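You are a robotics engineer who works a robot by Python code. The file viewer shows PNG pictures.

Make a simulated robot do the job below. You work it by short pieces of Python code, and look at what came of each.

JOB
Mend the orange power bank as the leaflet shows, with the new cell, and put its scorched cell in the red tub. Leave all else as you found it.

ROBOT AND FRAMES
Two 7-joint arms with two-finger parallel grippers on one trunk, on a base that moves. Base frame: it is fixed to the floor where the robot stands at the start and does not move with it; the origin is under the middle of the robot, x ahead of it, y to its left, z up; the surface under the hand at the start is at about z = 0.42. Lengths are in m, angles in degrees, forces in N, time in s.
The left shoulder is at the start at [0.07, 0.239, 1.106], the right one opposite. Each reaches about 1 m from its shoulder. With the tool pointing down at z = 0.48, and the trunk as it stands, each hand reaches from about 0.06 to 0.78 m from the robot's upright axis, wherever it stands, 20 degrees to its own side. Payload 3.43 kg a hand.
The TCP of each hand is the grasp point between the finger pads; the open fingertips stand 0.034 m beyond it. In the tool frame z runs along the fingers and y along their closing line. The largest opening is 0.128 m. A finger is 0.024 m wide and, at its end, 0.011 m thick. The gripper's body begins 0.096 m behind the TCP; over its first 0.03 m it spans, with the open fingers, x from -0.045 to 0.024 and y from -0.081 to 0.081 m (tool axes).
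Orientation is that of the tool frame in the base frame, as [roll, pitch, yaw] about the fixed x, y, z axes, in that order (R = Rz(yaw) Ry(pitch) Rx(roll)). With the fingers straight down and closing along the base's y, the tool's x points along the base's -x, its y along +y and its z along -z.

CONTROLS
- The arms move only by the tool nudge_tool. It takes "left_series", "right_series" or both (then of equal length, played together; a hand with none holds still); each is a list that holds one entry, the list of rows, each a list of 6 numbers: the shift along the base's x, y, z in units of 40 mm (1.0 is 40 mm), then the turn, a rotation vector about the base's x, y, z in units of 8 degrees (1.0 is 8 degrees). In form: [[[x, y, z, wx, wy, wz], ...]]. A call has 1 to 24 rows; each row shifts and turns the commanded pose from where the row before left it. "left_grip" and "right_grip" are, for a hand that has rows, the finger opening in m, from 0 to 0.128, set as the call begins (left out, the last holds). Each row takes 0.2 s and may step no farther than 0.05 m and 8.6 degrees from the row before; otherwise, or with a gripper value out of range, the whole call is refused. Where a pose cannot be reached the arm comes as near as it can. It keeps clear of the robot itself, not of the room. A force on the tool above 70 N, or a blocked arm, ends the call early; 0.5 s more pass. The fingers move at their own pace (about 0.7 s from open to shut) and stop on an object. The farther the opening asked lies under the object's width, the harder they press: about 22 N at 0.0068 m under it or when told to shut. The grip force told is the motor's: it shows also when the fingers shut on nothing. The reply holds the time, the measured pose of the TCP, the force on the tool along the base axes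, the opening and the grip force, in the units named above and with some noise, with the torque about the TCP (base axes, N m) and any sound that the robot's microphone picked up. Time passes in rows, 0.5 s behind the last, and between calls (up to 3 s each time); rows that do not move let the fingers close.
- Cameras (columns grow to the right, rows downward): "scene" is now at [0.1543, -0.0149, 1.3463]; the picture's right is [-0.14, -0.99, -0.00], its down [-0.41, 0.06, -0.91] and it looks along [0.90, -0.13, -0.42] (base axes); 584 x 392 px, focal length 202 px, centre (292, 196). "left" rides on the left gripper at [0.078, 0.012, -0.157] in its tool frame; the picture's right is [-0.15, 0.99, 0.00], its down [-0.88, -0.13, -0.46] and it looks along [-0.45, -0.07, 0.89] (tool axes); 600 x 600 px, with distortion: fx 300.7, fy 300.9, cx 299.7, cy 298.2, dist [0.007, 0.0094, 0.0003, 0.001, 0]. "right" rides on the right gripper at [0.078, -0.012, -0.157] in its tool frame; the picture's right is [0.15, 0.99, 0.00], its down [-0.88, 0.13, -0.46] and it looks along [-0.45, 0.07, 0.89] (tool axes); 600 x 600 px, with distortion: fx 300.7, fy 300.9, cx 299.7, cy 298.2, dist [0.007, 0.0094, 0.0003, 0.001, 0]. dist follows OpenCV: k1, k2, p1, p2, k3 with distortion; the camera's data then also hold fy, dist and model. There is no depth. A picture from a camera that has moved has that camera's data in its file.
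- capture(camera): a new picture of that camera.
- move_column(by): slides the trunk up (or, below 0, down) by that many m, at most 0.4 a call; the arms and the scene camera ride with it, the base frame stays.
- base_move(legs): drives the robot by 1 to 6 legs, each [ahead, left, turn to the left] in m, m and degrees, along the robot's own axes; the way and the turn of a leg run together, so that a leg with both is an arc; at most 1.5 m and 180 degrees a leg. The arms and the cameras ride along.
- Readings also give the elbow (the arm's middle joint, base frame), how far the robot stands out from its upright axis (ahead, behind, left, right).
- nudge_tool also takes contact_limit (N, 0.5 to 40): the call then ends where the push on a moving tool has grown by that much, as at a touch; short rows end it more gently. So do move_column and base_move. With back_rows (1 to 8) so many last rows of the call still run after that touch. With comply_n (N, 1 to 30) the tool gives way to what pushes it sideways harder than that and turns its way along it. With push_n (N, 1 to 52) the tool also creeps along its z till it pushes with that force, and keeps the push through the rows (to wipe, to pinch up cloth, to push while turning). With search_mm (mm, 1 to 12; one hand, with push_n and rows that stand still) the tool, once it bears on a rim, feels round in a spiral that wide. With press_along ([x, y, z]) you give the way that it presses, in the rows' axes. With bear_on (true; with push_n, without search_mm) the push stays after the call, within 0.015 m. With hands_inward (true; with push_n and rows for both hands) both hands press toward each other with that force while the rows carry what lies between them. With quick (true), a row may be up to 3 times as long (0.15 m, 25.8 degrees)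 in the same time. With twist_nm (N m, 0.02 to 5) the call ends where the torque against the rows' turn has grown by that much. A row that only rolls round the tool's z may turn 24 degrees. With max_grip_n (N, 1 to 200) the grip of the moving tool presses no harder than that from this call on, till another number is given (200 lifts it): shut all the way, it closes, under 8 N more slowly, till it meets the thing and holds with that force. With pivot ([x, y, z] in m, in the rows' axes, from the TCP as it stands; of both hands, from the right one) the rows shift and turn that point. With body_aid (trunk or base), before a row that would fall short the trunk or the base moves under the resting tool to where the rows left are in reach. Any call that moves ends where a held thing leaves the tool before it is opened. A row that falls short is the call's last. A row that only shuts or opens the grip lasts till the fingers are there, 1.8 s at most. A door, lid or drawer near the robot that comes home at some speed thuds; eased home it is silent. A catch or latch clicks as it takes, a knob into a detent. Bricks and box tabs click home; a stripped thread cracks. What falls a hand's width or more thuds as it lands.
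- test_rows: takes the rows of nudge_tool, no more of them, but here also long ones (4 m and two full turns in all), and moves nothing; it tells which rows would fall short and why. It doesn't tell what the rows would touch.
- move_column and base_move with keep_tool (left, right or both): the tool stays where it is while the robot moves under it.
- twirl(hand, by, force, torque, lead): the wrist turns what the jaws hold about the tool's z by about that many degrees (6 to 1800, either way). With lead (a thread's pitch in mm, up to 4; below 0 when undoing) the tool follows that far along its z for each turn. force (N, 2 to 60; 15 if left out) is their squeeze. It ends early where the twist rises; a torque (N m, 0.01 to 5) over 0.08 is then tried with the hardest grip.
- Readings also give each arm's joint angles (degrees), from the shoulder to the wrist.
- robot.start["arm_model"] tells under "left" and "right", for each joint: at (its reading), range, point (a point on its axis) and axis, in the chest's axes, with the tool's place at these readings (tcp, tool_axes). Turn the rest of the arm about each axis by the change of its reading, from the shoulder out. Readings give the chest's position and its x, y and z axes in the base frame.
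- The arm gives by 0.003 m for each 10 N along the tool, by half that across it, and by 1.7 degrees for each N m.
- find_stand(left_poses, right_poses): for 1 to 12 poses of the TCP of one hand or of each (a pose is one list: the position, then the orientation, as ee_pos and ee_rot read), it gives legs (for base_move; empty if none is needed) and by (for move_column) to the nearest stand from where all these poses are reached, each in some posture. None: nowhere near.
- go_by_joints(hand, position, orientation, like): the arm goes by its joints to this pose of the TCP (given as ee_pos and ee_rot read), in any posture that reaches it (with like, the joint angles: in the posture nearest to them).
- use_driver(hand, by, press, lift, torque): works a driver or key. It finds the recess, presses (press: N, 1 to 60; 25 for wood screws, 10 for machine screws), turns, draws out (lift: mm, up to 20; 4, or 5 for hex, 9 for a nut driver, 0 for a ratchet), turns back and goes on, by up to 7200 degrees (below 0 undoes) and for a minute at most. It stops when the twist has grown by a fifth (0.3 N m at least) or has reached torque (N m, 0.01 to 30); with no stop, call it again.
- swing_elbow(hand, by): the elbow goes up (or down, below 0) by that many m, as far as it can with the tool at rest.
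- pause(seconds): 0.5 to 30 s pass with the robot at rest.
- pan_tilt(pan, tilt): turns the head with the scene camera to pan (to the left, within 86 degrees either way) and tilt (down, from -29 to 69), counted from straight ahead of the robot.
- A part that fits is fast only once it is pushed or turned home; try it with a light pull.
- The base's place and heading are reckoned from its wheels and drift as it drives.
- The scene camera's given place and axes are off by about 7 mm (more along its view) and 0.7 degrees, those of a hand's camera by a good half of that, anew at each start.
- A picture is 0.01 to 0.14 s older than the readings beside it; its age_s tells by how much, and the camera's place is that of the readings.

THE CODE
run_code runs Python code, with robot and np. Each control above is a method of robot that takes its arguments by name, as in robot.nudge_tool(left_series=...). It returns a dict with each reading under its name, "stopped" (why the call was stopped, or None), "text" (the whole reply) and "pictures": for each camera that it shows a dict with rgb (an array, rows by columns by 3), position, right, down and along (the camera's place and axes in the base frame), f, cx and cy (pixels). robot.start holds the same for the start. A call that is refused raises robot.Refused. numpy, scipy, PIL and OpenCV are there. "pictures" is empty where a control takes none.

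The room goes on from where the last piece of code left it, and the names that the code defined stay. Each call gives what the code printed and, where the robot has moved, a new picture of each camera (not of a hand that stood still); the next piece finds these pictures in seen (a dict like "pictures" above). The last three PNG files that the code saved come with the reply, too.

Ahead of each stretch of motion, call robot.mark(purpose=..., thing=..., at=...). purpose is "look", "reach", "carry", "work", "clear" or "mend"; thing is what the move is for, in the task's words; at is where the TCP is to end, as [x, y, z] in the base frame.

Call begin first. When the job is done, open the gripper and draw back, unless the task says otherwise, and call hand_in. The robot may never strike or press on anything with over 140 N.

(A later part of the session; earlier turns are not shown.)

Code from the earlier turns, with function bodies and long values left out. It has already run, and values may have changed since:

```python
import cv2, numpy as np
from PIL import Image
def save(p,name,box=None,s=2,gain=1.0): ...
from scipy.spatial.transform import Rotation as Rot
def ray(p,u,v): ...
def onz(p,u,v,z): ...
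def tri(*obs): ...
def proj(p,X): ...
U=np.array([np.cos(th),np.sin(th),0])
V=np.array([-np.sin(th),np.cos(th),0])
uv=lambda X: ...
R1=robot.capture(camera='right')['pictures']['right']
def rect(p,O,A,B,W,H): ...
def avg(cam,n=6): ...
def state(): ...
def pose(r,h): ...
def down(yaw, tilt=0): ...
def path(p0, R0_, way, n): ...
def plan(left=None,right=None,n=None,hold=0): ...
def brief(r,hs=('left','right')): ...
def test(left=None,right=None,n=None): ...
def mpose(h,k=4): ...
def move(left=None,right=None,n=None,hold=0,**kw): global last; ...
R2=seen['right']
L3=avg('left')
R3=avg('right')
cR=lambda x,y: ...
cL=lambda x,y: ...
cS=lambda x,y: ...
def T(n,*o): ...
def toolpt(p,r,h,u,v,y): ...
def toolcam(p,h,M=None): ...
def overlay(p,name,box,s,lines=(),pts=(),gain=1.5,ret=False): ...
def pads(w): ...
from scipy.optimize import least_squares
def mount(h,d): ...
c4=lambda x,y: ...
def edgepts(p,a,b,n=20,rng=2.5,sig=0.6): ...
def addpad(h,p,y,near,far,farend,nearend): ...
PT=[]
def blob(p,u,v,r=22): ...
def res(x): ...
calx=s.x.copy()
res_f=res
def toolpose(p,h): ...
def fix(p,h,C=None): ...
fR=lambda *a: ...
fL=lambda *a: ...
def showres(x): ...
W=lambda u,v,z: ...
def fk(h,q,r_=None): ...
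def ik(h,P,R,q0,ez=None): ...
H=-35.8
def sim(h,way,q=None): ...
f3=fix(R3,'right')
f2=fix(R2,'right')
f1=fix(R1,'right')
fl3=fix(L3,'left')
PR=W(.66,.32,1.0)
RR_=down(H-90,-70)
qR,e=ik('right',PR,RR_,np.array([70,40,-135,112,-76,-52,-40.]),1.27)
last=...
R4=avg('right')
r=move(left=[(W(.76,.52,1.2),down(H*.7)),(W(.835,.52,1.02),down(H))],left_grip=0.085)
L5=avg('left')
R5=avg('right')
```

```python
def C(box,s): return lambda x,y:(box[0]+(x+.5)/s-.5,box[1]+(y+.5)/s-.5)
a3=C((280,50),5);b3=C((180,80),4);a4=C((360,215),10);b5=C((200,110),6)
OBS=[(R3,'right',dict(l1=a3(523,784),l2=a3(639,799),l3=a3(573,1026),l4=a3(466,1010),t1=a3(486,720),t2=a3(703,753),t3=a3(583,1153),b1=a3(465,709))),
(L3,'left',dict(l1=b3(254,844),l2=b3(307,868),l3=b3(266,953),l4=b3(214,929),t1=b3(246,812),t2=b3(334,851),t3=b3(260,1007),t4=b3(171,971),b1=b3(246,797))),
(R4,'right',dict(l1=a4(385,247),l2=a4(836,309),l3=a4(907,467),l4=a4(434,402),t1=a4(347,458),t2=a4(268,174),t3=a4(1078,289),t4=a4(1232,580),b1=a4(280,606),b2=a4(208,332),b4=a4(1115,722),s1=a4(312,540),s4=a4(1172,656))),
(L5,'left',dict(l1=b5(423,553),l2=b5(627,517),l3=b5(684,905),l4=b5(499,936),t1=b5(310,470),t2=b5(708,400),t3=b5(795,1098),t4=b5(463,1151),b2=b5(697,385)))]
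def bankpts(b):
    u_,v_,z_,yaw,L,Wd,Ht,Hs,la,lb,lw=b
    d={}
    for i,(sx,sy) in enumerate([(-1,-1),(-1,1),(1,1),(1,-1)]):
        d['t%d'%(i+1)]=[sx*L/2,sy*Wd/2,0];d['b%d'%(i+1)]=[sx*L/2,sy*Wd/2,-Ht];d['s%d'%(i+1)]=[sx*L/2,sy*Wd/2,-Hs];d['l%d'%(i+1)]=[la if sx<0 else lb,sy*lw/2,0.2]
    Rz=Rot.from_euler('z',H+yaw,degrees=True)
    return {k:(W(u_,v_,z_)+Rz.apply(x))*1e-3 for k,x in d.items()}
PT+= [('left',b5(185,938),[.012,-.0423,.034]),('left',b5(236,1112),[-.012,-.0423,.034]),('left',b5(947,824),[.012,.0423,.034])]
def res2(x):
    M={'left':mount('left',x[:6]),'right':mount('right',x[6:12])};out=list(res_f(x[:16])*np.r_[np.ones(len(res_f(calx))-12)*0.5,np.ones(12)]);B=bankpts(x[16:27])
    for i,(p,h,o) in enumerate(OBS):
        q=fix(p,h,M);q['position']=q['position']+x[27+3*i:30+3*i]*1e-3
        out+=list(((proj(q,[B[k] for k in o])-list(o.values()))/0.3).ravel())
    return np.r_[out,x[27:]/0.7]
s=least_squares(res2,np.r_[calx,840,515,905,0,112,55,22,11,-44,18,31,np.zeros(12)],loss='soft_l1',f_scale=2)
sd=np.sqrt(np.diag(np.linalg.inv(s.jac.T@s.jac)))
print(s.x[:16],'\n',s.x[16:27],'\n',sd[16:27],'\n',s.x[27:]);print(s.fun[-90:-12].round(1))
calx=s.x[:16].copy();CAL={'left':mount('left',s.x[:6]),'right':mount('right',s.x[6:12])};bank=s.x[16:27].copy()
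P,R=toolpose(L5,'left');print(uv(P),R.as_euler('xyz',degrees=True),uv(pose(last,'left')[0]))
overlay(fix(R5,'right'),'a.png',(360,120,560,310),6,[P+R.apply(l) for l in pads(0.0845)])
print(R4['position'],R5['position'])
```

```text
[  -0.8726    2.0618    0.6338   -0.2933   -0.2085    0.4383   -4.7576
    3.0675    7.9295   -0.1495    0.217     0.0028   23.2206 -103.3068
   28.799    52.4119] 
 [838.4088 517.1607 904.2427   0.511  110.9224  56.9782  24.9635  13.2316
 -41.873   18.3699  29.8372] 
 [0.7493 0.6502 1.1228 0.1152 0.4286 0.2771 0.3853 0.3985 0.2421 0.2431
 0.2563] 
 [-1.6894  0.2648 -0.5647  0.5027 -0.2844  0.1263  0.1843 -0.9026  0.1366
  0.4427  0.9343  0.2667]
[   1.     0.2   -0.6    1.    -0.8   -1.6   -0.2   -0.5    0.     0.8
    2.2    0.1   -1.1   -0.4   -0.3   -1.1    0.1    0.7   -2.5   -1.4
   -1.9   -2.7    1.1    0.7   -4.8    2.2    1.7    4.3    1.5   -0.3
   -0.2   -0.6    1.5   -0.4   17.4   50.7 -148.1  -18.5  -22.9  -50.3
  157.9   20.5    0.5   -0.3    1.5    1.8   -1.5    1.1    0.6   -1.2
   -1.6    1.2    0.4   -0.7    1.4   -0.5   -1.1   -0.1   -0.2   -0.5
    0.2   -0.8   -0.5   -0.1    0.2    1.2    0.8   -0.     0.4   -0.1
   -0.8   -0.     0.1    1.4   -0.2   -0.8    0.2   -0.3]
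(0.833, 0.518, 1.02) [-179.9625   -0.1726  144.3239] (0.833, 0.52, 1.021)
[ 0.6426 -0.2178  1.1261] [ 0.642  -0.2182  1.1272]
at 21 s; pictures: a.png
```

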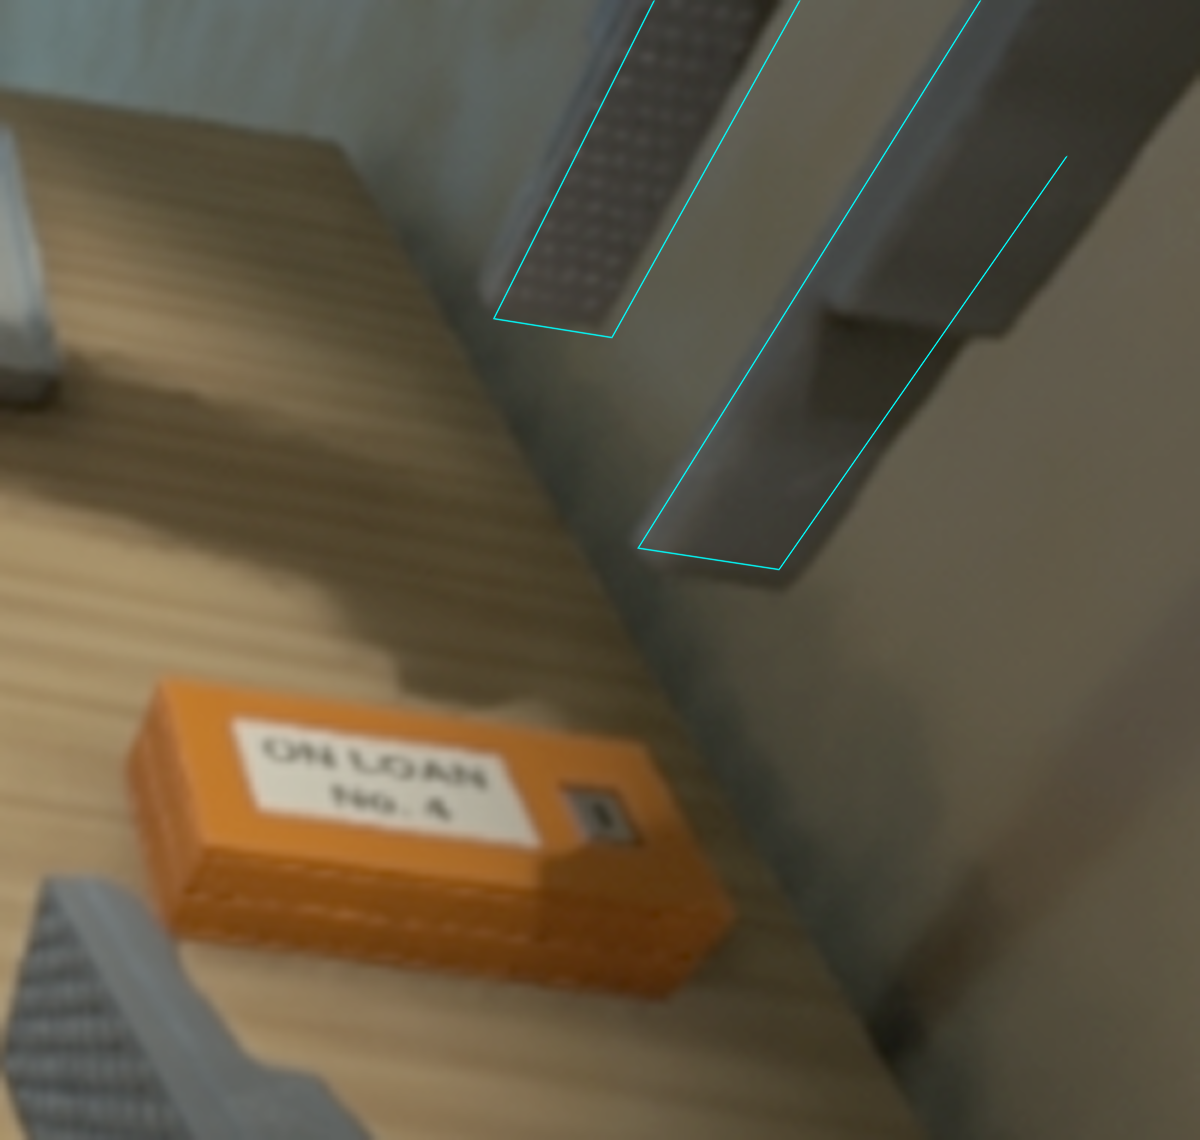

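```python
OBS[2][2].update(l1=a4(434,402),l2=a4(385,247),l3=a4(836,309),l4=a4(907,467))
s=least_squares(res2,s.x,loss='soft_l1',f_scale=2)
sd=np.sqrt(np.diag(np.linalg.inv(s.jac.T@s.jac)))
print(s.x[:16],'\n',s.x[16:27],'\n',sd[16:27],'\n',s.x[27:]);print(s.fun[-90:-12].round(1))
calx=s.x[:16].copy();CAL={'left':mount('left',s.x[:6]),'right':mount('right',s.x[6:12])};bank=s.x[16:27].copy()
ZT=(bank[2]-bank[6])*1e-3
f5=fix(L5,'left');f4=fix(R4,'right');f3=fix(R3,'right')
print('edge',[uv(onz(f5,*q,ZT)) for q in edgepts(L5,(85,3),(180,265),6)])
print('edge',[uv(onz(f3,*q,ZT)) for q in edgepts(R3,(323,5),(296,200),6)])
print('edge',[uv(onz(f4,*q,ZT)) for q in edgepts(R4,(210,320),(375,337),6)])
```

```text
[  -0.8685    2.0093    0.6532   -0.2871   -0.1968    0.4025   -4.622
    3.0111    8.0199   -0.1712    0.1411   -0.005    23.2741 -103.2875
   28.7965   52.4087] 
 [838.5693 517.1752 903.7186   0.5927 111.1386  57.0848  24.9705  13.2193
 -42.0884  18.3563  30.541 ] 
 [0.7528 0.6635 1.1183 0.1131 0.427  0.2774 0.3594 0.3687 0.2238 0.199
 0.2468] 
 [-2.2502  0.2422 -0.4581  0.364  -0.3357  0.1256  0.4181 -0.8555 -0.1479
  0.4585  1.0076  0.4839]
[ 0.1 -0.1  0.2  0.9  0.1 -1.5 -1.  -0.5 -0.1  1.   2.1  0.1 -0.9 -0.4
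 -0.4 -1.  -0.3  0.4 -1.9 -1.4 -1.3 -2.5  0.7  0.6 -4.9  2.2  1.8  4.3
  1.6 -0.2 -0.1 -0.4  1.5 -0.4  0.5 -0.5  1.3  1.4  0.2  1.5  0.2 -0.8
  0.2 -0.2  1.   1.5 -1.7  0.7  0.6 -1.3 -2.   1.2 -0.2 -1.   1.3 -0.7
 -1.4 -0.  -0.1 -0.7 -1.  -0.8  0.5 -0.7  1.4  0.9 -0.2  0.   0.5  0.2
 -0.9  0.2  0.2  1.3  0.1 -0.8  0.1 -0.1]
edge [(0.663, 0.39, 0.879), (0.686, 0.391, 0.879), (0.713, 0.391, 0.879), (0.743, 0.392, 0.879), (0.777, 0.39, 0.879), (0.815, 0.392, 0.879)]
edge [(0.634, 0.39, 0.879), (0.659, 0.39, 0.879), (0.686, 0.39, 0.879), (0.715, 0.39, 0.879), (0.747, 0.39, 0.879), (0.782, 0.39, 0.879)]
edge [(0.607, 0.388, 0.879), (0.632, 0.388, 0.879), (0.657, 0.388, 0.879), (0.682, 0.388, 0.879), (0.708, 0.388, 0.879), (0.734, 0.389, 0.879)]
at 21 s; pictures: none, as the robot has not moved
```

```python
def mpose(h,k=4):
    a=pose(last,h);b=toolpose(robot.capture(camera=h)['pictures'][h],h)
    return (a[0]+b[0])/2,Rot.concatenate([a[1],b[1]]).mean()
def mark(purpose,thing,at): robot.mark(purpose=purpose,thing=thing,at=[float(x) for x in at])
uvm=lambda X:np.round([X@U*1e3,X@V*1e3,X[2]*1e3],1)
G0=W(.836,.517,.929)
mark("reach","lid of the orange power bank",G0)
r=move(left=[(G0,down(H+0.6))],n=8,left_grip=0.075)
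L6=avg('left');R6=avg('right');P,R=mpose('left');print(uvm(P))
def boxlines(B): return [[B[a+str(i)] for i in (1,2,3,4,1)] for a in 'tl']+[[B[a+str(i)] for i in (2,1,4)] for a in 'sb']
overlay(fix(R6,'right'),'a.png',(360,170,520,310),8,[P+R.apply(l) for l in pads(0.075)])
overlay(fix(L6,'left'),'b.png',(190,130,410,370),5,boxlines(bankpts(bank)))
```

```text
stopped: None t 22.8
left [0.9801, -0.07, 0.9284] [179.8, -0.1, 144.6] F [-0.5, 0.2, -1.1] T [0.03, -0.03, -0.02] w 0.0747 gf 0.1 
   q [79.4, -1.1, -97.4, 46.8, 86.7, -77.4, 13.7] elbow uv (0.502, 0.557, 1.242)
  > left joints allow a turn about the tool's z of: [180.0, -160.0]
  > chest position: [0.2492, -0.0439, 1.3262]
[835.9 515.9 928.6]
at 23 s; pictures: scene, left, a.png, b.png
```

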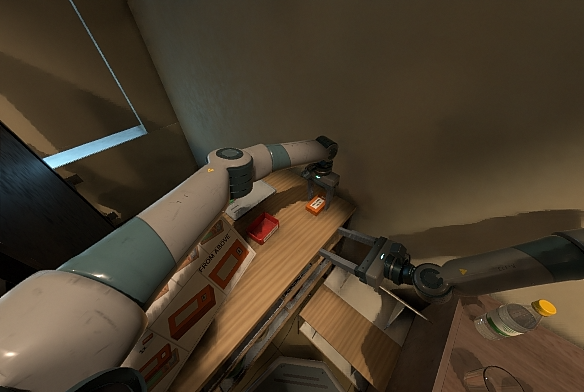

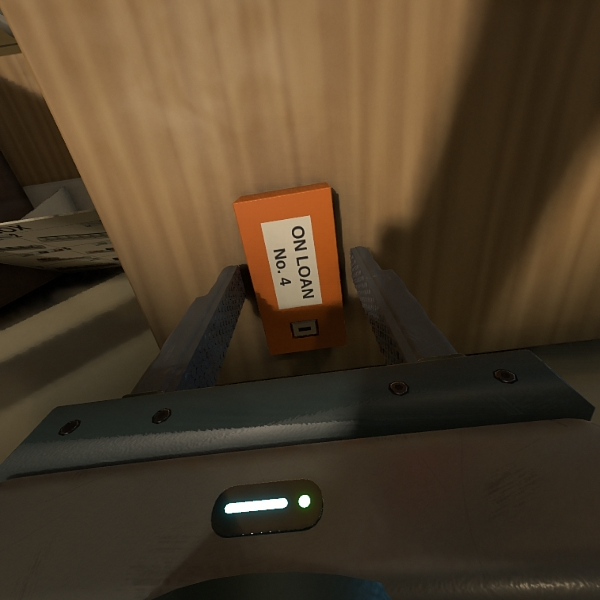

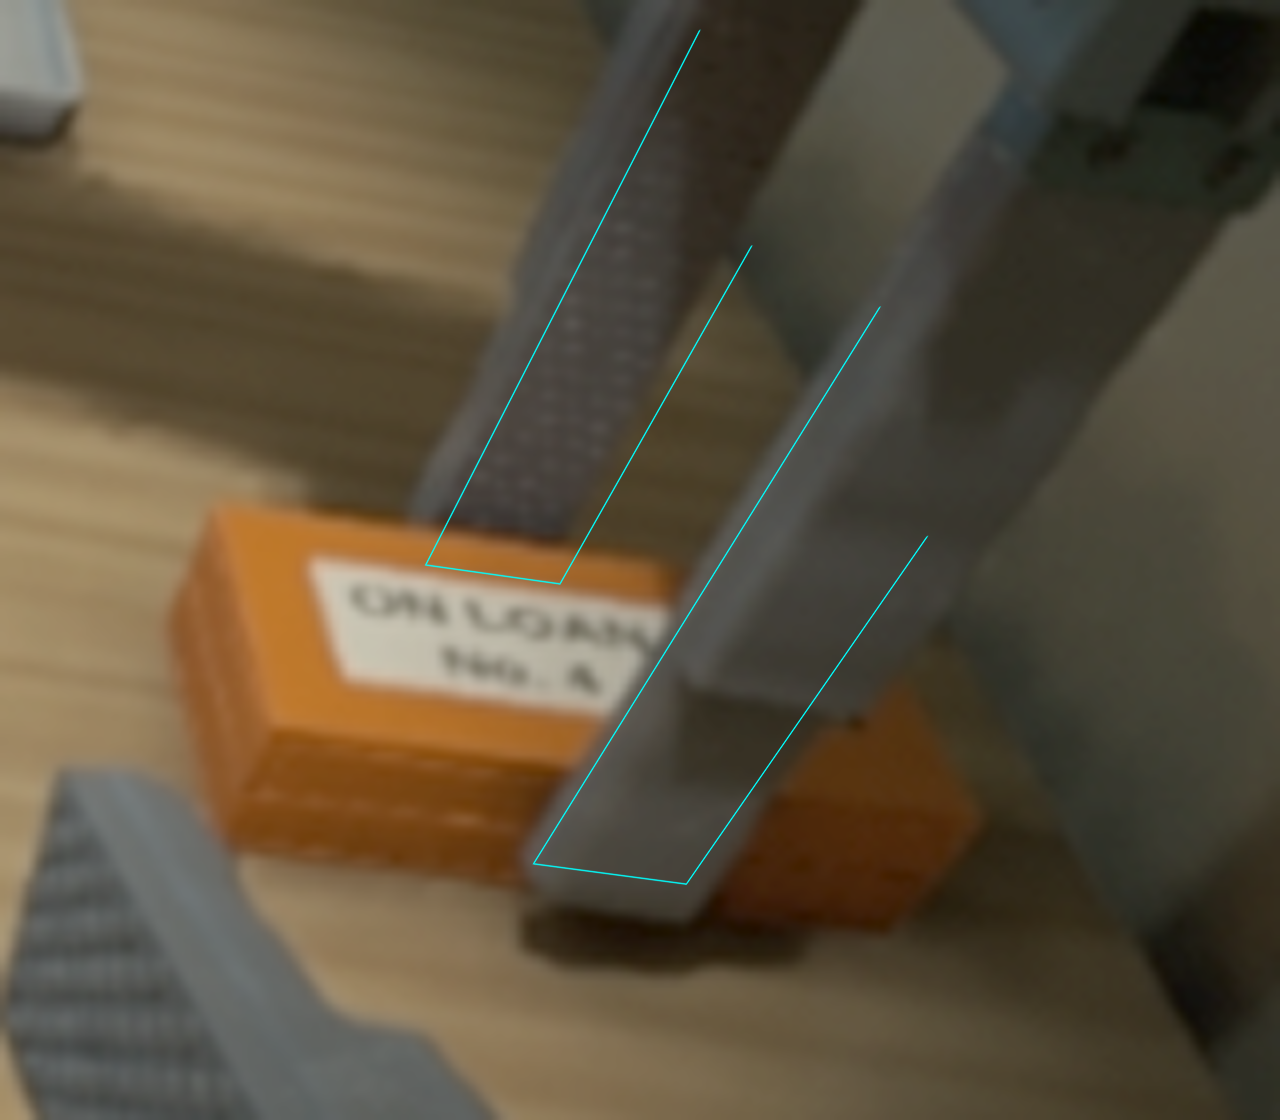

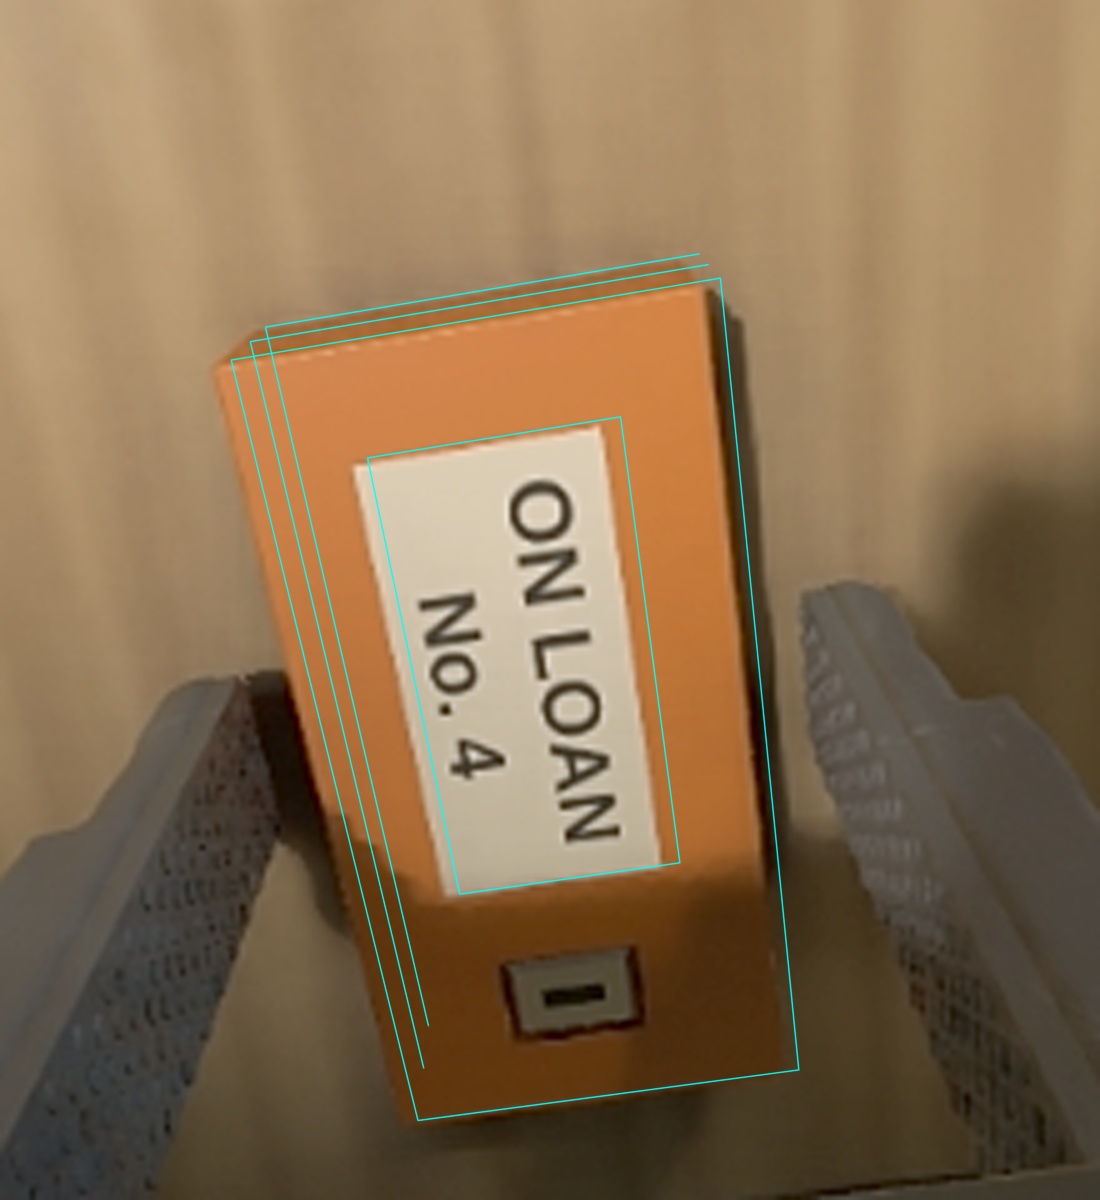

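```python
def rows(h,rs,**kw):
    global last
    last=robot.nudge_tool(**{h+'_series':[[list(map(float,x)) for x in rs]]},**kw);brief(last);return last
def step(du=0,dv=0,dz=0,rot=(0,0,0)): return np.r_[W(du,dv,dz)/40,np.array(rot)/8]
mark("reach","lid of the orange power bank",G0)
r=rows('left',[step()],left_grip=0.0)
L7=avg('left');R7=avg('right');P,R=mpose('left');print(uvm(P))
save(R7,'a.png',box=(360,170,520,310),s=8,gain=1.5)
save(L7,'b.png',box=(190,130,410,370),s=5,gain=1.5)
```

```text
stopped: None t 23.7
left [0.9795, -0.0686, 0.9285] [179.9, -0.1, 144.6] F [-1.6, 0.7, 0.9] T [-0.01, -0.06, 0.0] w 0.0574 gf 22.0 
   q [79.3, -1.2, -97.2, 46.4, 86.7, -77.4, 13.3] elbow uv (0.505, 0.553, 1.24)
right [0.7223, -0.1274, 1.0002] [-179.9, -70.0, 54.1] F [-0.5, -0.1, -0.7] T [-0.02, 0.0, 0.03] w 0.09 gf 0.0 
   q [81.8, 49.8, -132.8, 134.4, -44.1, -40.5, -69.7] elbow uv (0.839, -0.13, 1.26)
  > left_mean force: [-0.14, -0.2, 0.59]
  > right_mean force: [0.03, 0.18, 0.1]
  > left joints allow a turn about the tool's z of: [180.0, -160.0]
  > chest position: [0.2489, -0.0438, 1.3262]
[835.2 516.6 927.9]
at 24 s; pictures: scene, left, a.png, b.png
```

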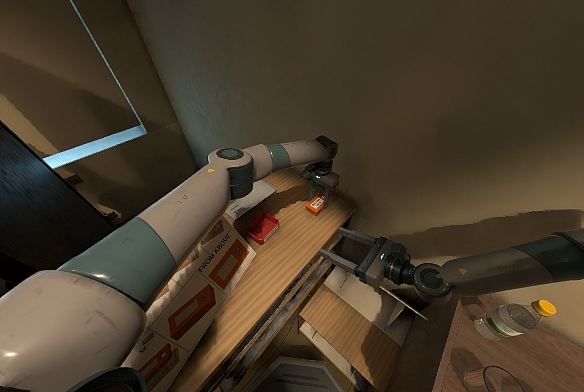

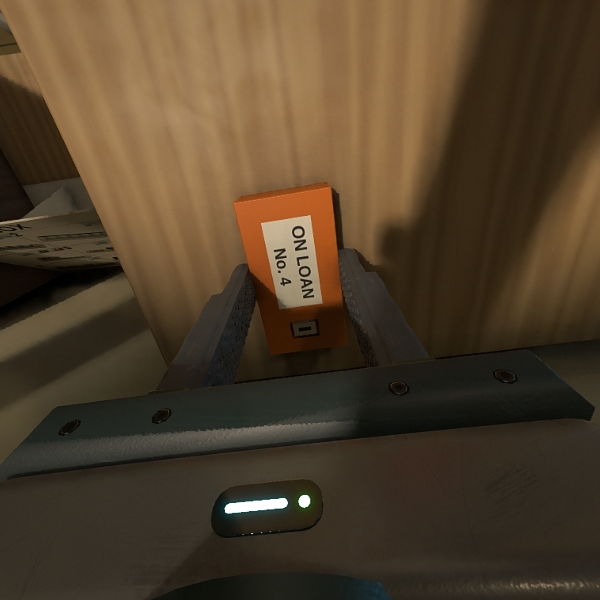

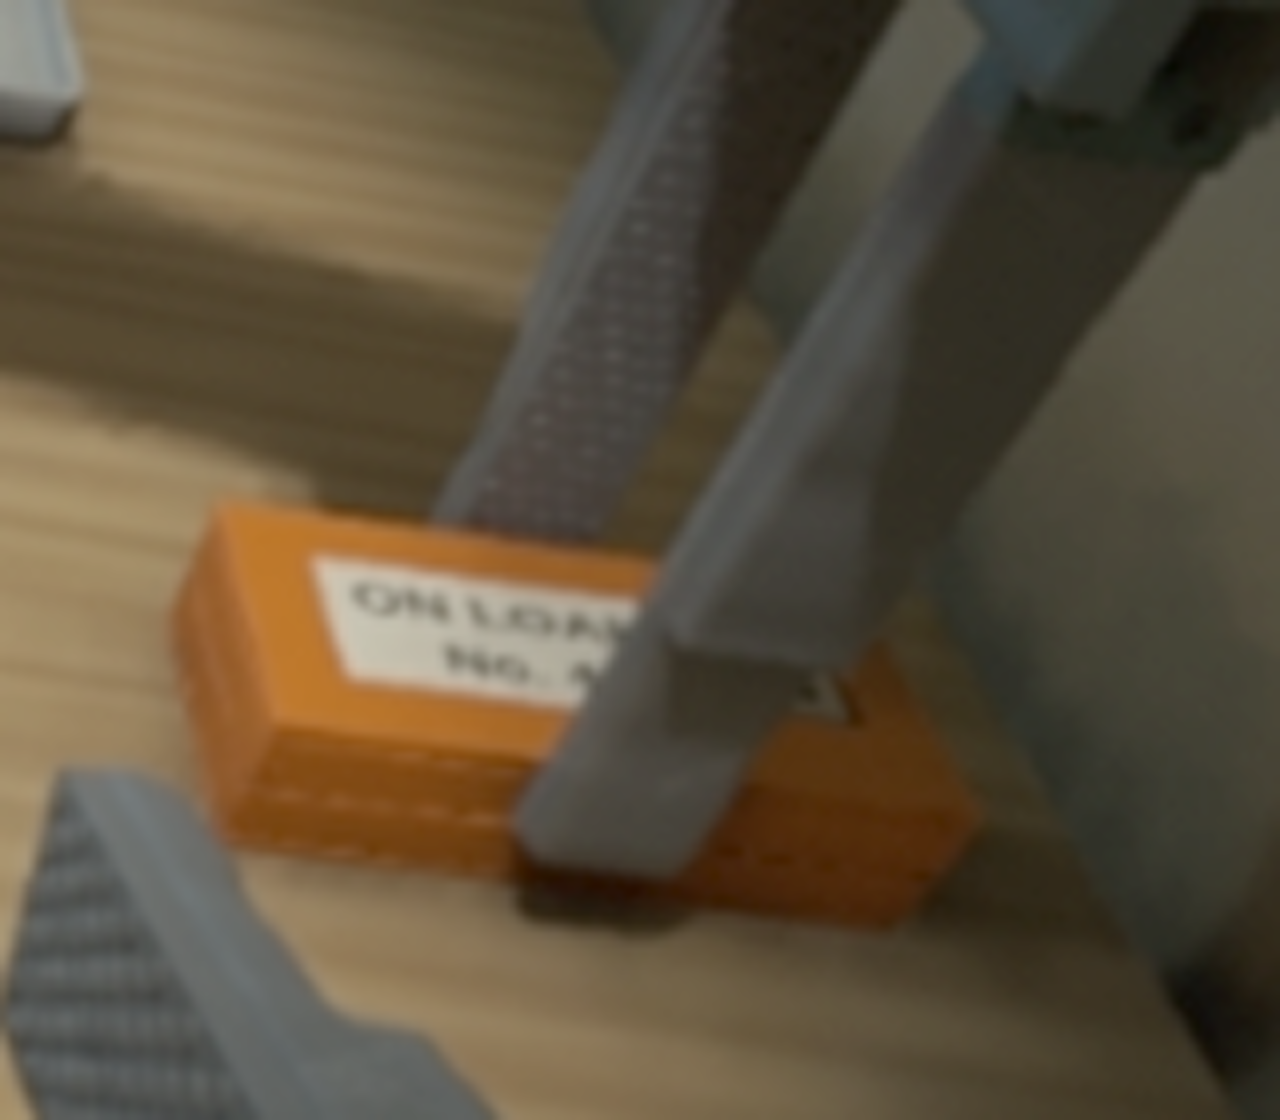

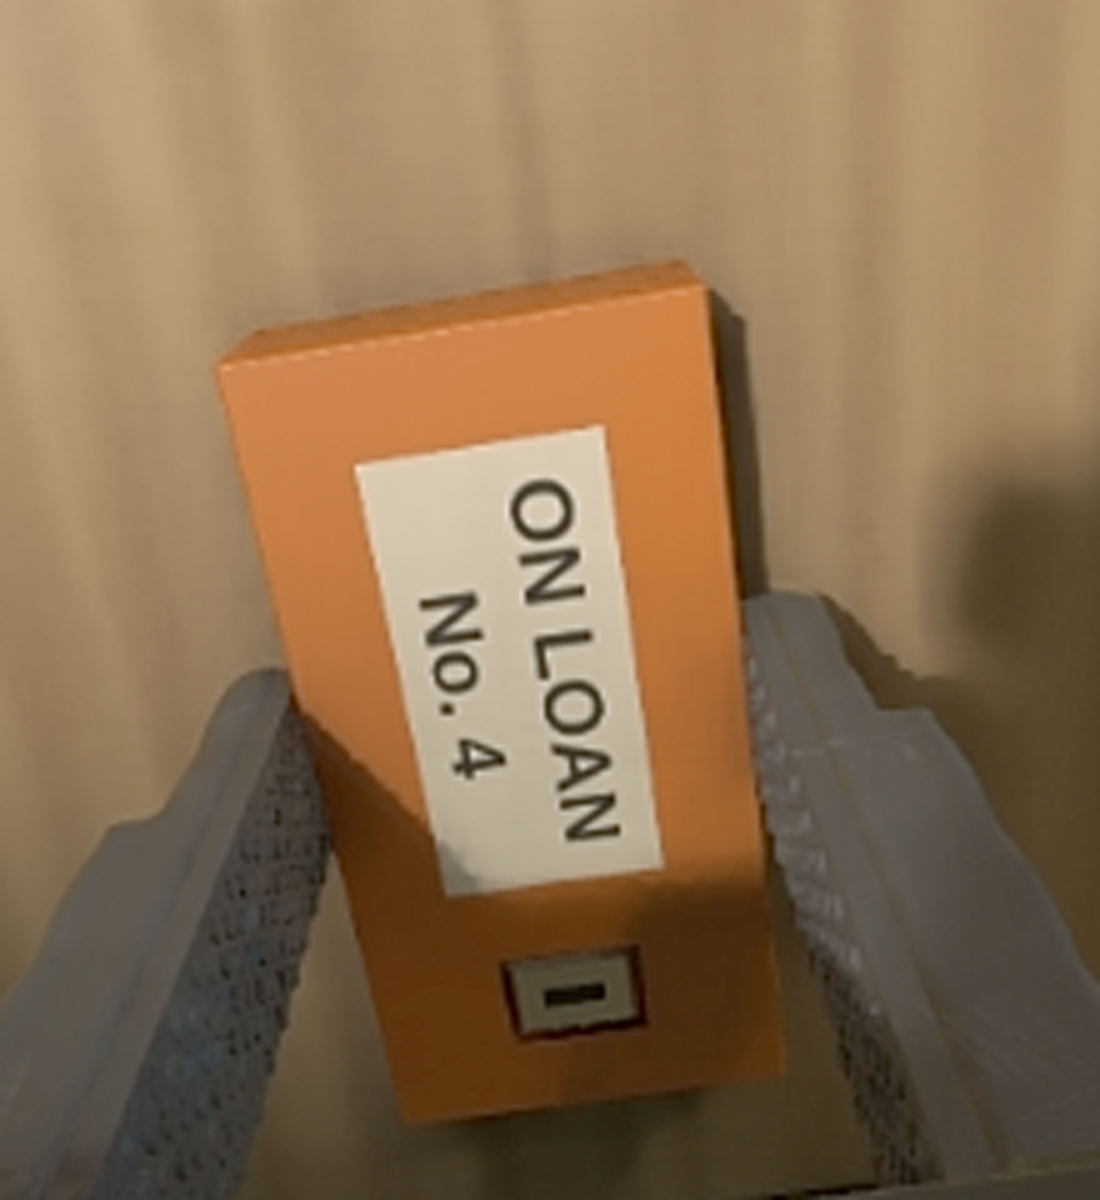

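```python
def line_fit(pts):
    c=pts.mean(0);d=np.linalg.svd(pts-c)[2][0]
    for i in range(3):
        e=np.abs((pts-c)@[-d[1],d[0]]);k=e<max(2.5*np.median(e),.15);c=pts[k].mean(0);d=np.linalg.svd(pts[k]-c)[2][0]
    return c,d
def quad(p,cs,rng=2):
    Ls=[line_fit(edgepts(p,cs[i],cs[(i+1)%4],24,rng)) for i in range(4)];out=[]
    for i in range(4):
        (c1,d1),(c2,d2)=Ls[i-1],Ls[i];t=np.linalg.solve(np.array([d1,-d2]).T,c2-c1)[0];out.append(c1+t*d1)
    return np.array(out)
c7=C((190,130),5)
lab7=quad(L7,[c7(354,465),c7(604,425),c7(664,866),c7(447,899)]);top7=quad(L7,[c7(217,368),c7(707,286),c7(785,1073),c7(405,1126)]);print(lab7,top7)
tc=toolcam(L7,'left',CAL)
for zt in (0.021,0.023,0.025,0.027):
    X=np.array([onz(tc,*q,zt) for q in top7])*1e3;print(zt,X[:,:2].round(1).tolist())
tc=toolcam(L6,'left',CAL);top6=quad(L6,[c7(214,368),c7(705,286),c7(783,1073),c7(403,1126)]);lab6=quad(L6,[c7(352,465),c7(602,425),c7(662,866),c7(445,899)])
top5=quad(L5,[OBS[3][2]['t%d'%i] for i in (1,2,3,4)]);lab5=quad(L5,[OBS[3][2]['l%d'%i] for i in (1,2,3,4)])
def size(cs,z):
    X=np.array([onz(tc,*q,z) for q in cs])*1e3;return np.round([(np.linalg.norm(X[0]-X[1])+np.linalg.norm(X[2]-X[3]))/2,(np.linalg.norm(X[1]-X[2])+np.linalg.norm(X[0]-X[3]))/2],2)
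for zt in (0.019,0.022,0.025,0.028): print(zt,size(top6,zt),size(top5,zt+.092),size(lab6,zt),size(lab5,zt+.092))
P,R=mpose('left')
im1=overlay(fix(R7,'right'),'a.png',(400,250,470,295),14,[P+R.apply(l) for l in pads(0.0574)]+boxlines(bankpts(bank)),ret=True)
im2=overlay(fix(R7,'right'),'a.png',(400,250,470,295),14,ret=True,gain=1.8)
Image.fromarray(np.vstack([im1,im2])).save('a.png')
```

```text
[[260.3146 222.6181]
 [309.9866 214.6534]
 [322.0529 302.8392]
 [278.9039 308.9746]] [[232.8462 202.5898]
 [330.6666 186.2665]
 [346.2096 344.5796]
 [270.0679 354.7095]]
0.021 [[53.1, -27.7], [53.2, 28.2], [-55.6, 27.8], [-55.8, -28.1]]
0.023 [[52.8, -28.1], [52.9, 28.4], [-57.1, 28.0], [-57.3, -28.6]]
0.025 [[52.6, -28.6], [52.7, 28.6], [-58.6, 28.1], [-58.8, -29.1]]
0.027 [[52.3, -29.1], [52.4, 28.7], [-60.1, 28.3], [-60.3, -29.5]]
0.019 [ 55.49 107.65] [ 56.07 108.96] [29.03 58.  ] [29.38 58.73]
0.022 [ 56.44 109.49] [ 56.7  110.19] [29.53 59.  ] [29.71 59.39]
0.025 [ 57.39 111.34] [ 57.33 111.41] [30.02 59.99] [30.04 60.05]
0.028 [ 58.34 113.18] [ 57.96 112.63] [30.52 60.99] [30.37 60.71]
at 24 s; pictures: a.png
```

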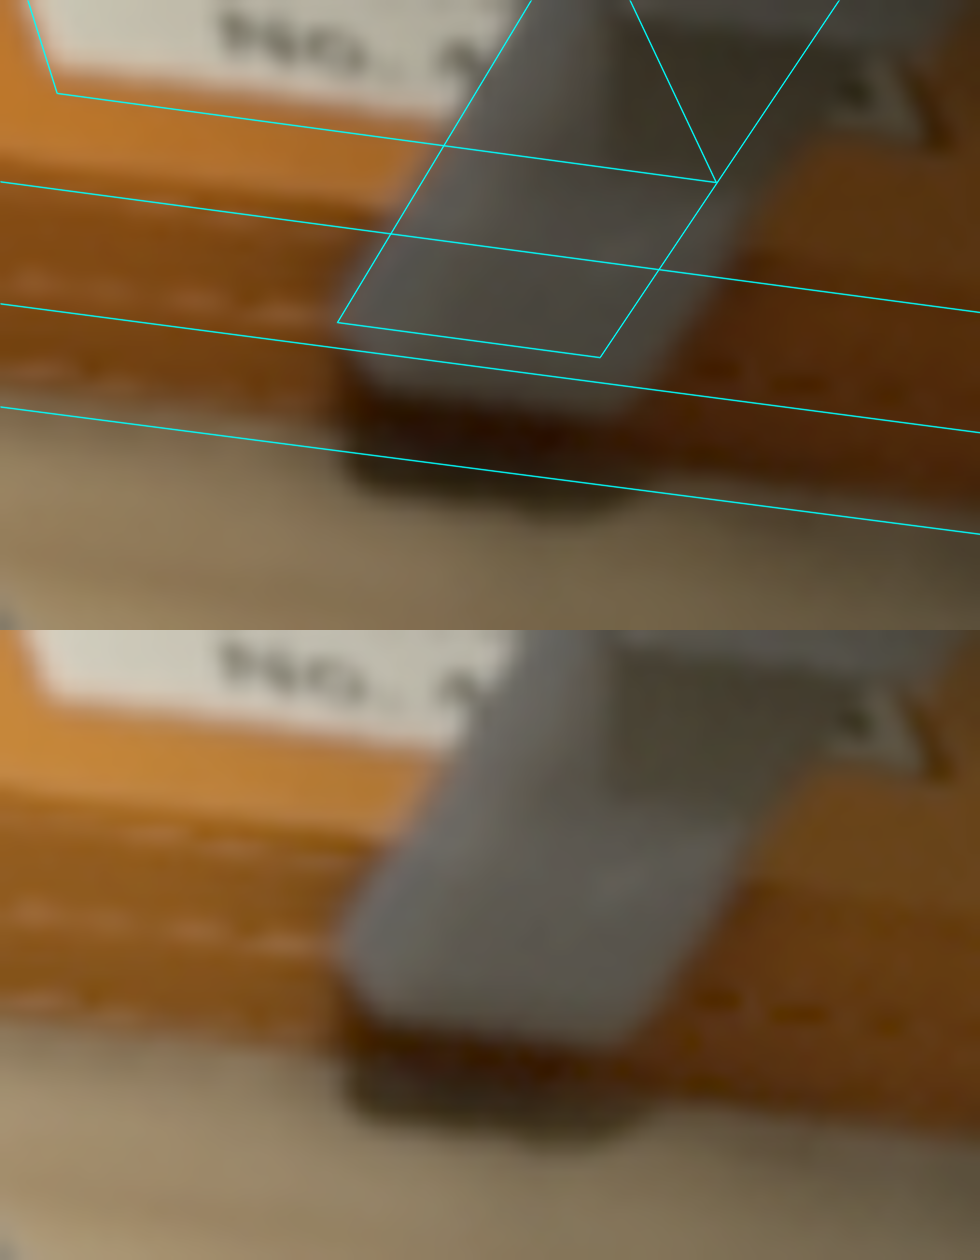

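```python
mark("carry","orange power bank",W(.833,.515,.953))
r=rows('left',[step(0,0,2),step(0,0,4),step(0,0,6),step(0,0,7),step(0,0,5),step(),step(),step()])
L8=avg('left');R8=avg('right')
save(R8,'a.png',box=(360,170,520,310),s=8,gain=1.5)
```

```text
stopped: None t 25.4
left [0.98, -0.0685, 0.9527] [179.9, -0.2, 144.7] F [0.2, 0.5, -1.3] T [0.03, -0.01, -0.01] w 0.0574 gf 21.9 
   q [81.0, -0.2, -96.2, 49.0, 87.0, -79.3, 14.7] elbow uv (0.501, 0.565, 1.255)
right [0.7226, -0.1275, 1.0001] [-179.9, -70.0, 54.1] F [-0.1, -0.4, 0.4] T [0.01, 0.02, 0.03] w 0.09 gf 0.0 
   q [81.8, 49.8, -132.8, 134.4, -44.1, -40.5, -69.8] elbow uv (0.839, -0.13, 1.26)
  > left_mean force: [-0.39, 0.1, -1.42]
  > right_mean force: [0.16, -0.19, -0.32]
  > left joints allow a turn about the tool's z of: [180.0, -160.0]
  > chest position: [0.2495, -0.0438, 1.3262]
at 25 s; pictures: scene, left, a.png
```

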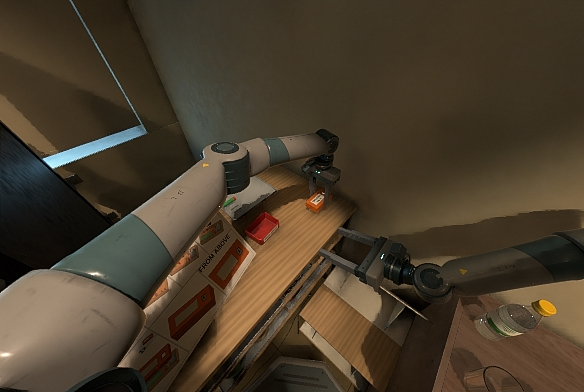

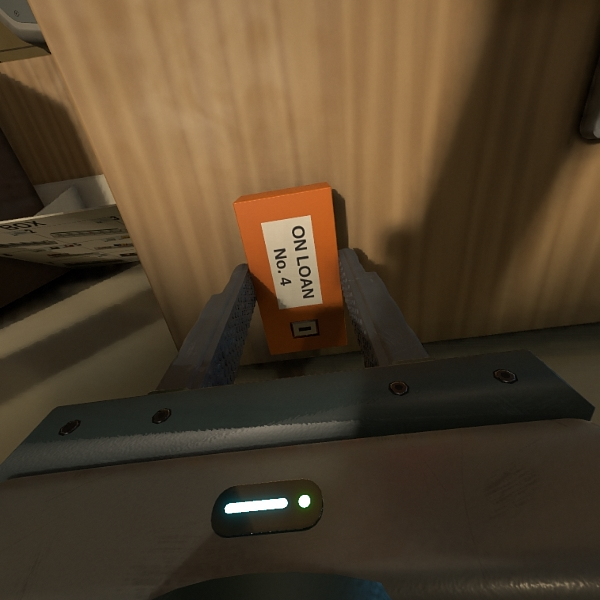

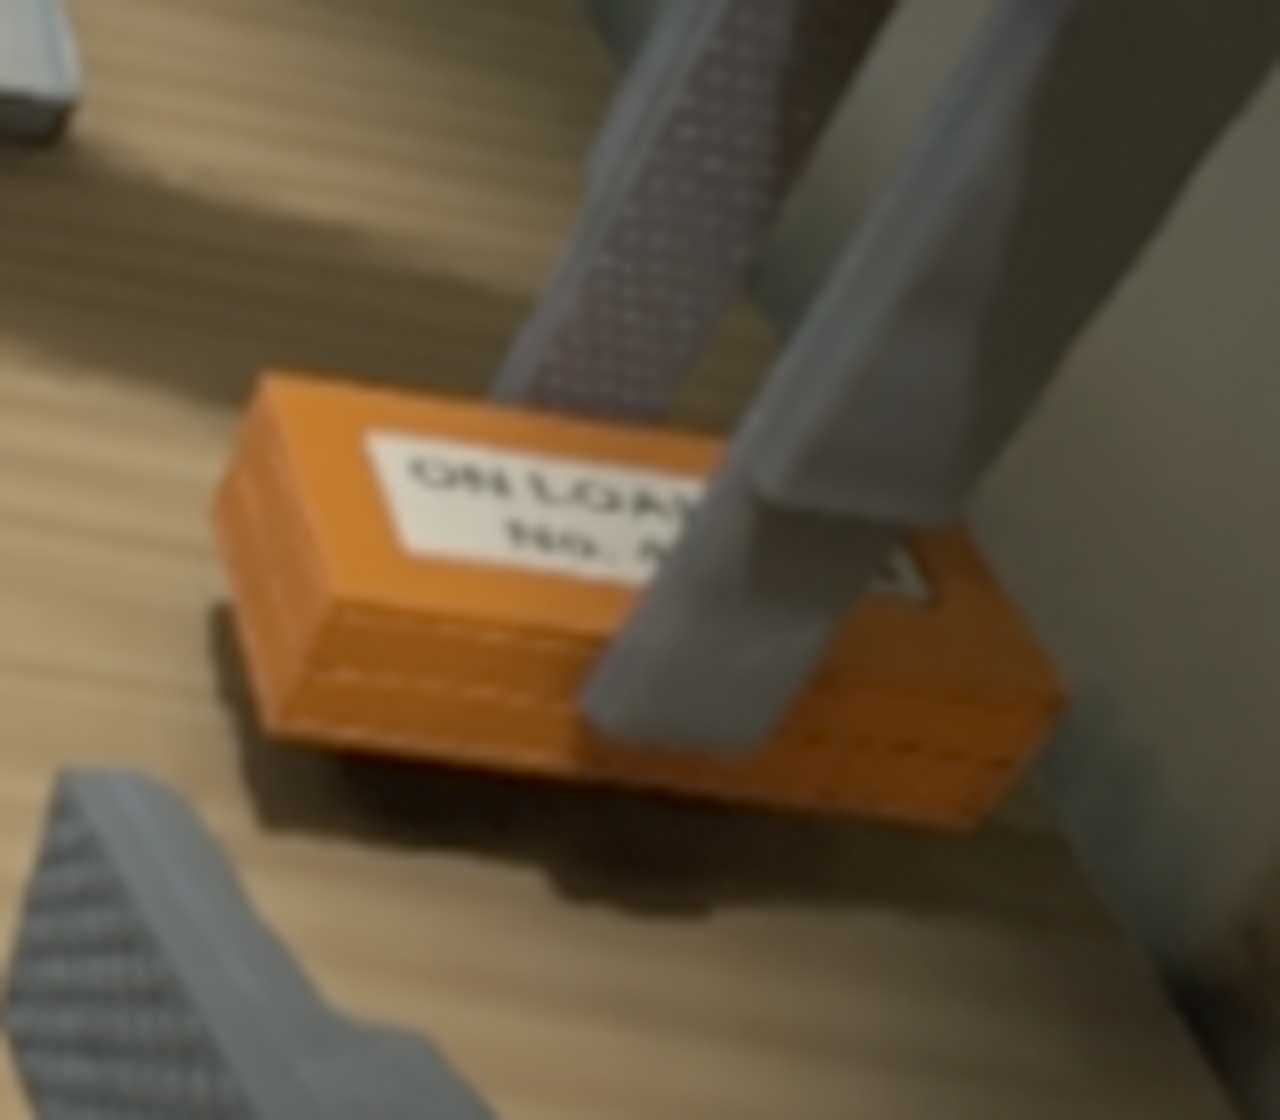

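```python
WK=W(.70,.3957,.945)
mark("carry","orange power bank",WK)
last=robot.swing_elbow(hand='left',by=0.085);brief(last,['left'])
sim('left',[(W(.77,.45,.953),down(H),None),(WK,down(H),None)])
sim('right',[(W(.69,.31,.94),down(H-90,-78),None),(W(.703,.32,.885),down(H-90,-84),None),(W(.703,.352,.879),down(H-90,-84),None)])
test(left=[(W(.77,.45,.953),down(H)),(WK,down(H))],right=[(W(.69,.31,.94),down(H-90,-78)),(W(.703,.32,.885),down(H-90,-84))])
```

```text
stopped: None t 27.1
left [0.9792, -0.0705, 0.9519] [179.8, 0.0, 144.7] F [0.1, -0.6, -1.4] T [-0.03, 0.0, -0.02] w 0.0574 gf 22.0 
   q [95.9, -8.0, -138.8, 49.0, 131.6, -59.4, 7.2] elbow uv (0.53, 0.526, 1.344)
  > chest position: [0.2496, -0.0441, 1.3241]
left (0.77, 0.45, 0.953) [ 104.   -7. -142.   74.  129.  -47.   23.] 0.0 elbow (0.521, 0.526, 1.405) wrist (0.77, 0.45, 1.189)
left (0.7, 0.396, 0.945) [ 111.  -11. -146.   93.  125.  -34.   37.] 0.0 elbow (0.522, 0.497, 1.45) wrist (0.7, 0.396, 1.181)
right (0.69, 0.31, 0.94) [  68.   52. -126.  120.  -74.  -38.  -48.] 0.0 elbow (0.817, -0.153, 1.199) wrist (0.69, 0.079, 0.989)
right (0.703, 0.32, 0.885) [  61.   46. -126.  106.  -90.  -46.  -33.] 0.0 elbow (0.807, -0.124, 1.154) wrist (0.703, 0.085, 0.91)
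right (0.703, 0.352, 0.879) [  61.   42. -124.  103.  -87.  -45.  -34.] 0.0 elbow (0.807, -0.097, 1.144) wrist (0.703, 0.117, 0.904)
every row is in reach
at 27 s; pictures: scene
```

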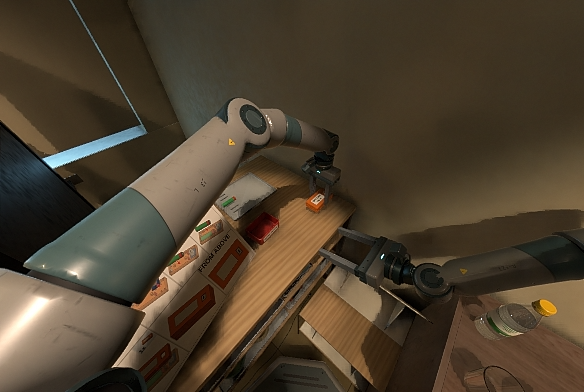

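```python
WK=W(.70,.3957,.938)
mark("carry","orange power bank",WK)
r=move(left=[(W(.765,.45,.955),down(H+.3)),(WK,down(H))],right=[(W(.68,.305,.96),down(H-90,-76)),(W(.70,.305,.915),down(H-90,-83))],right_grip=0.128,n=11)
```

```text
stopped: None t 30.6
left [0.8, -0.0863, 0.9366] [-179.6, -0.1, 144.3] F [0.0, 0.4, -0.7] T [0.02, -0.01, 0.01] w 0.0574 gf 21.6 
   q [98.2, 2.3, -126.3, 93.0, 98.1, -53.6, 49.6] elbow uv (0.491, 0.586, 1.369)
right [0.747, -0.1615, 0.9144] [-178.8, -82.7, 53.1] F [0.2, 1.1, 0.2] T [0.03, -0.01, -0.03] w 0.1277 gf 0.1 
   q [55.8, 52.9, -115.2, 112.4, -90.3, -36.4, -37.3] elbow uv (0.794, -0.178, 1.16)
  > left joints allow a turn about the tool's z of: [220.0, -130.0]
  > right joints allow a turn about the tool's z of: [210.0, -130.0]
  > chest position: [0.2494, -0.0446, 1.327]
at 31 s; pictures: scene, right, left
```

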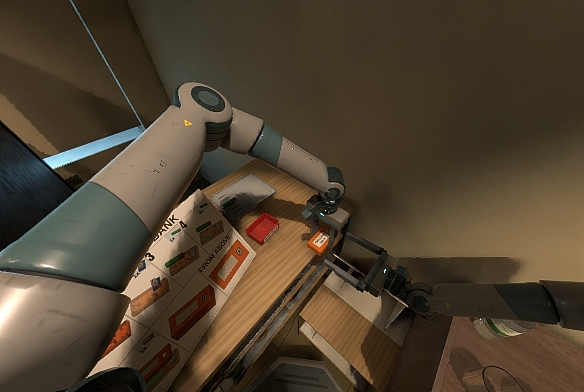

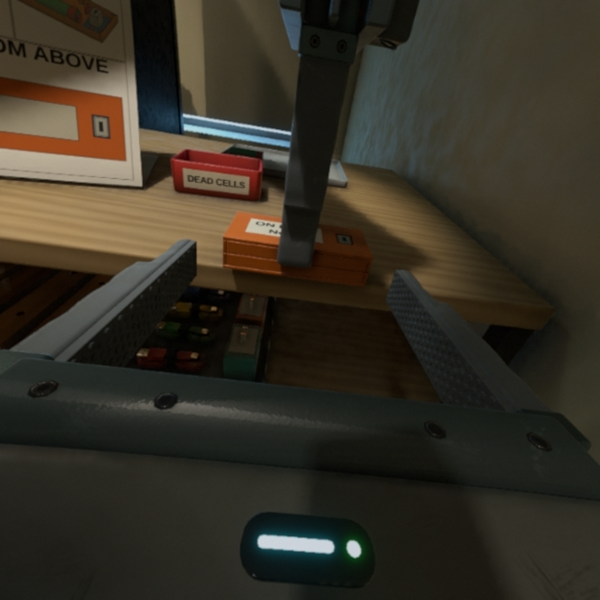

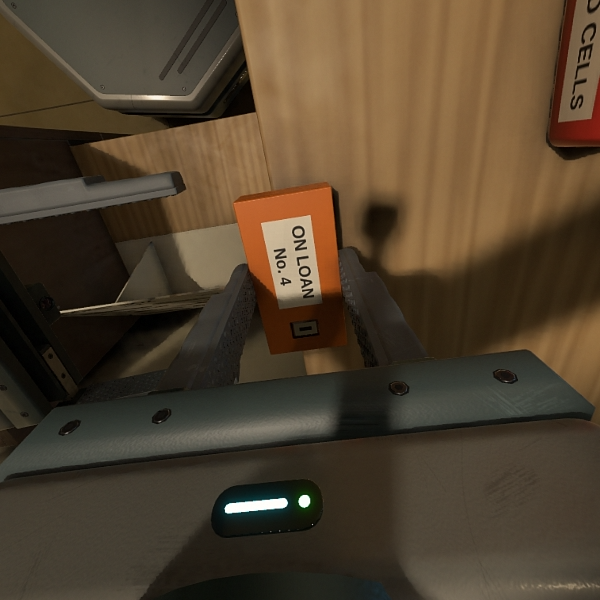

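```python
L9=avg('left');R9=avg('right');P,R=mpose('left');Pr,Rr=mpose('right');print(uvm(P),uvm(Pr))
save(R9,'a.png',box=(200,190,400,320),s=8,gain=1.6)
f9=fix(L9,'left');print('edge',[uvm(onz(f9,*q,ZT)) for q in edgepts(L9,(235,3),(271,188),4)])
overlay(f9,'b.png',(130,130,410,370),5,[Pr+Rr.apply(l) for l in pads(0.1277)])
```

```text
[699.5 397.5 936.1] [700.3 306.7 913.8]
edge [array([562.7, 387.6, 878.7]), array([583. , 387.5, 878.7]), array([606.1, 388.5, 878.7]), array([632.4, 387.4, 878.7])]
at 31 s; pictures: a.png, b.png
```

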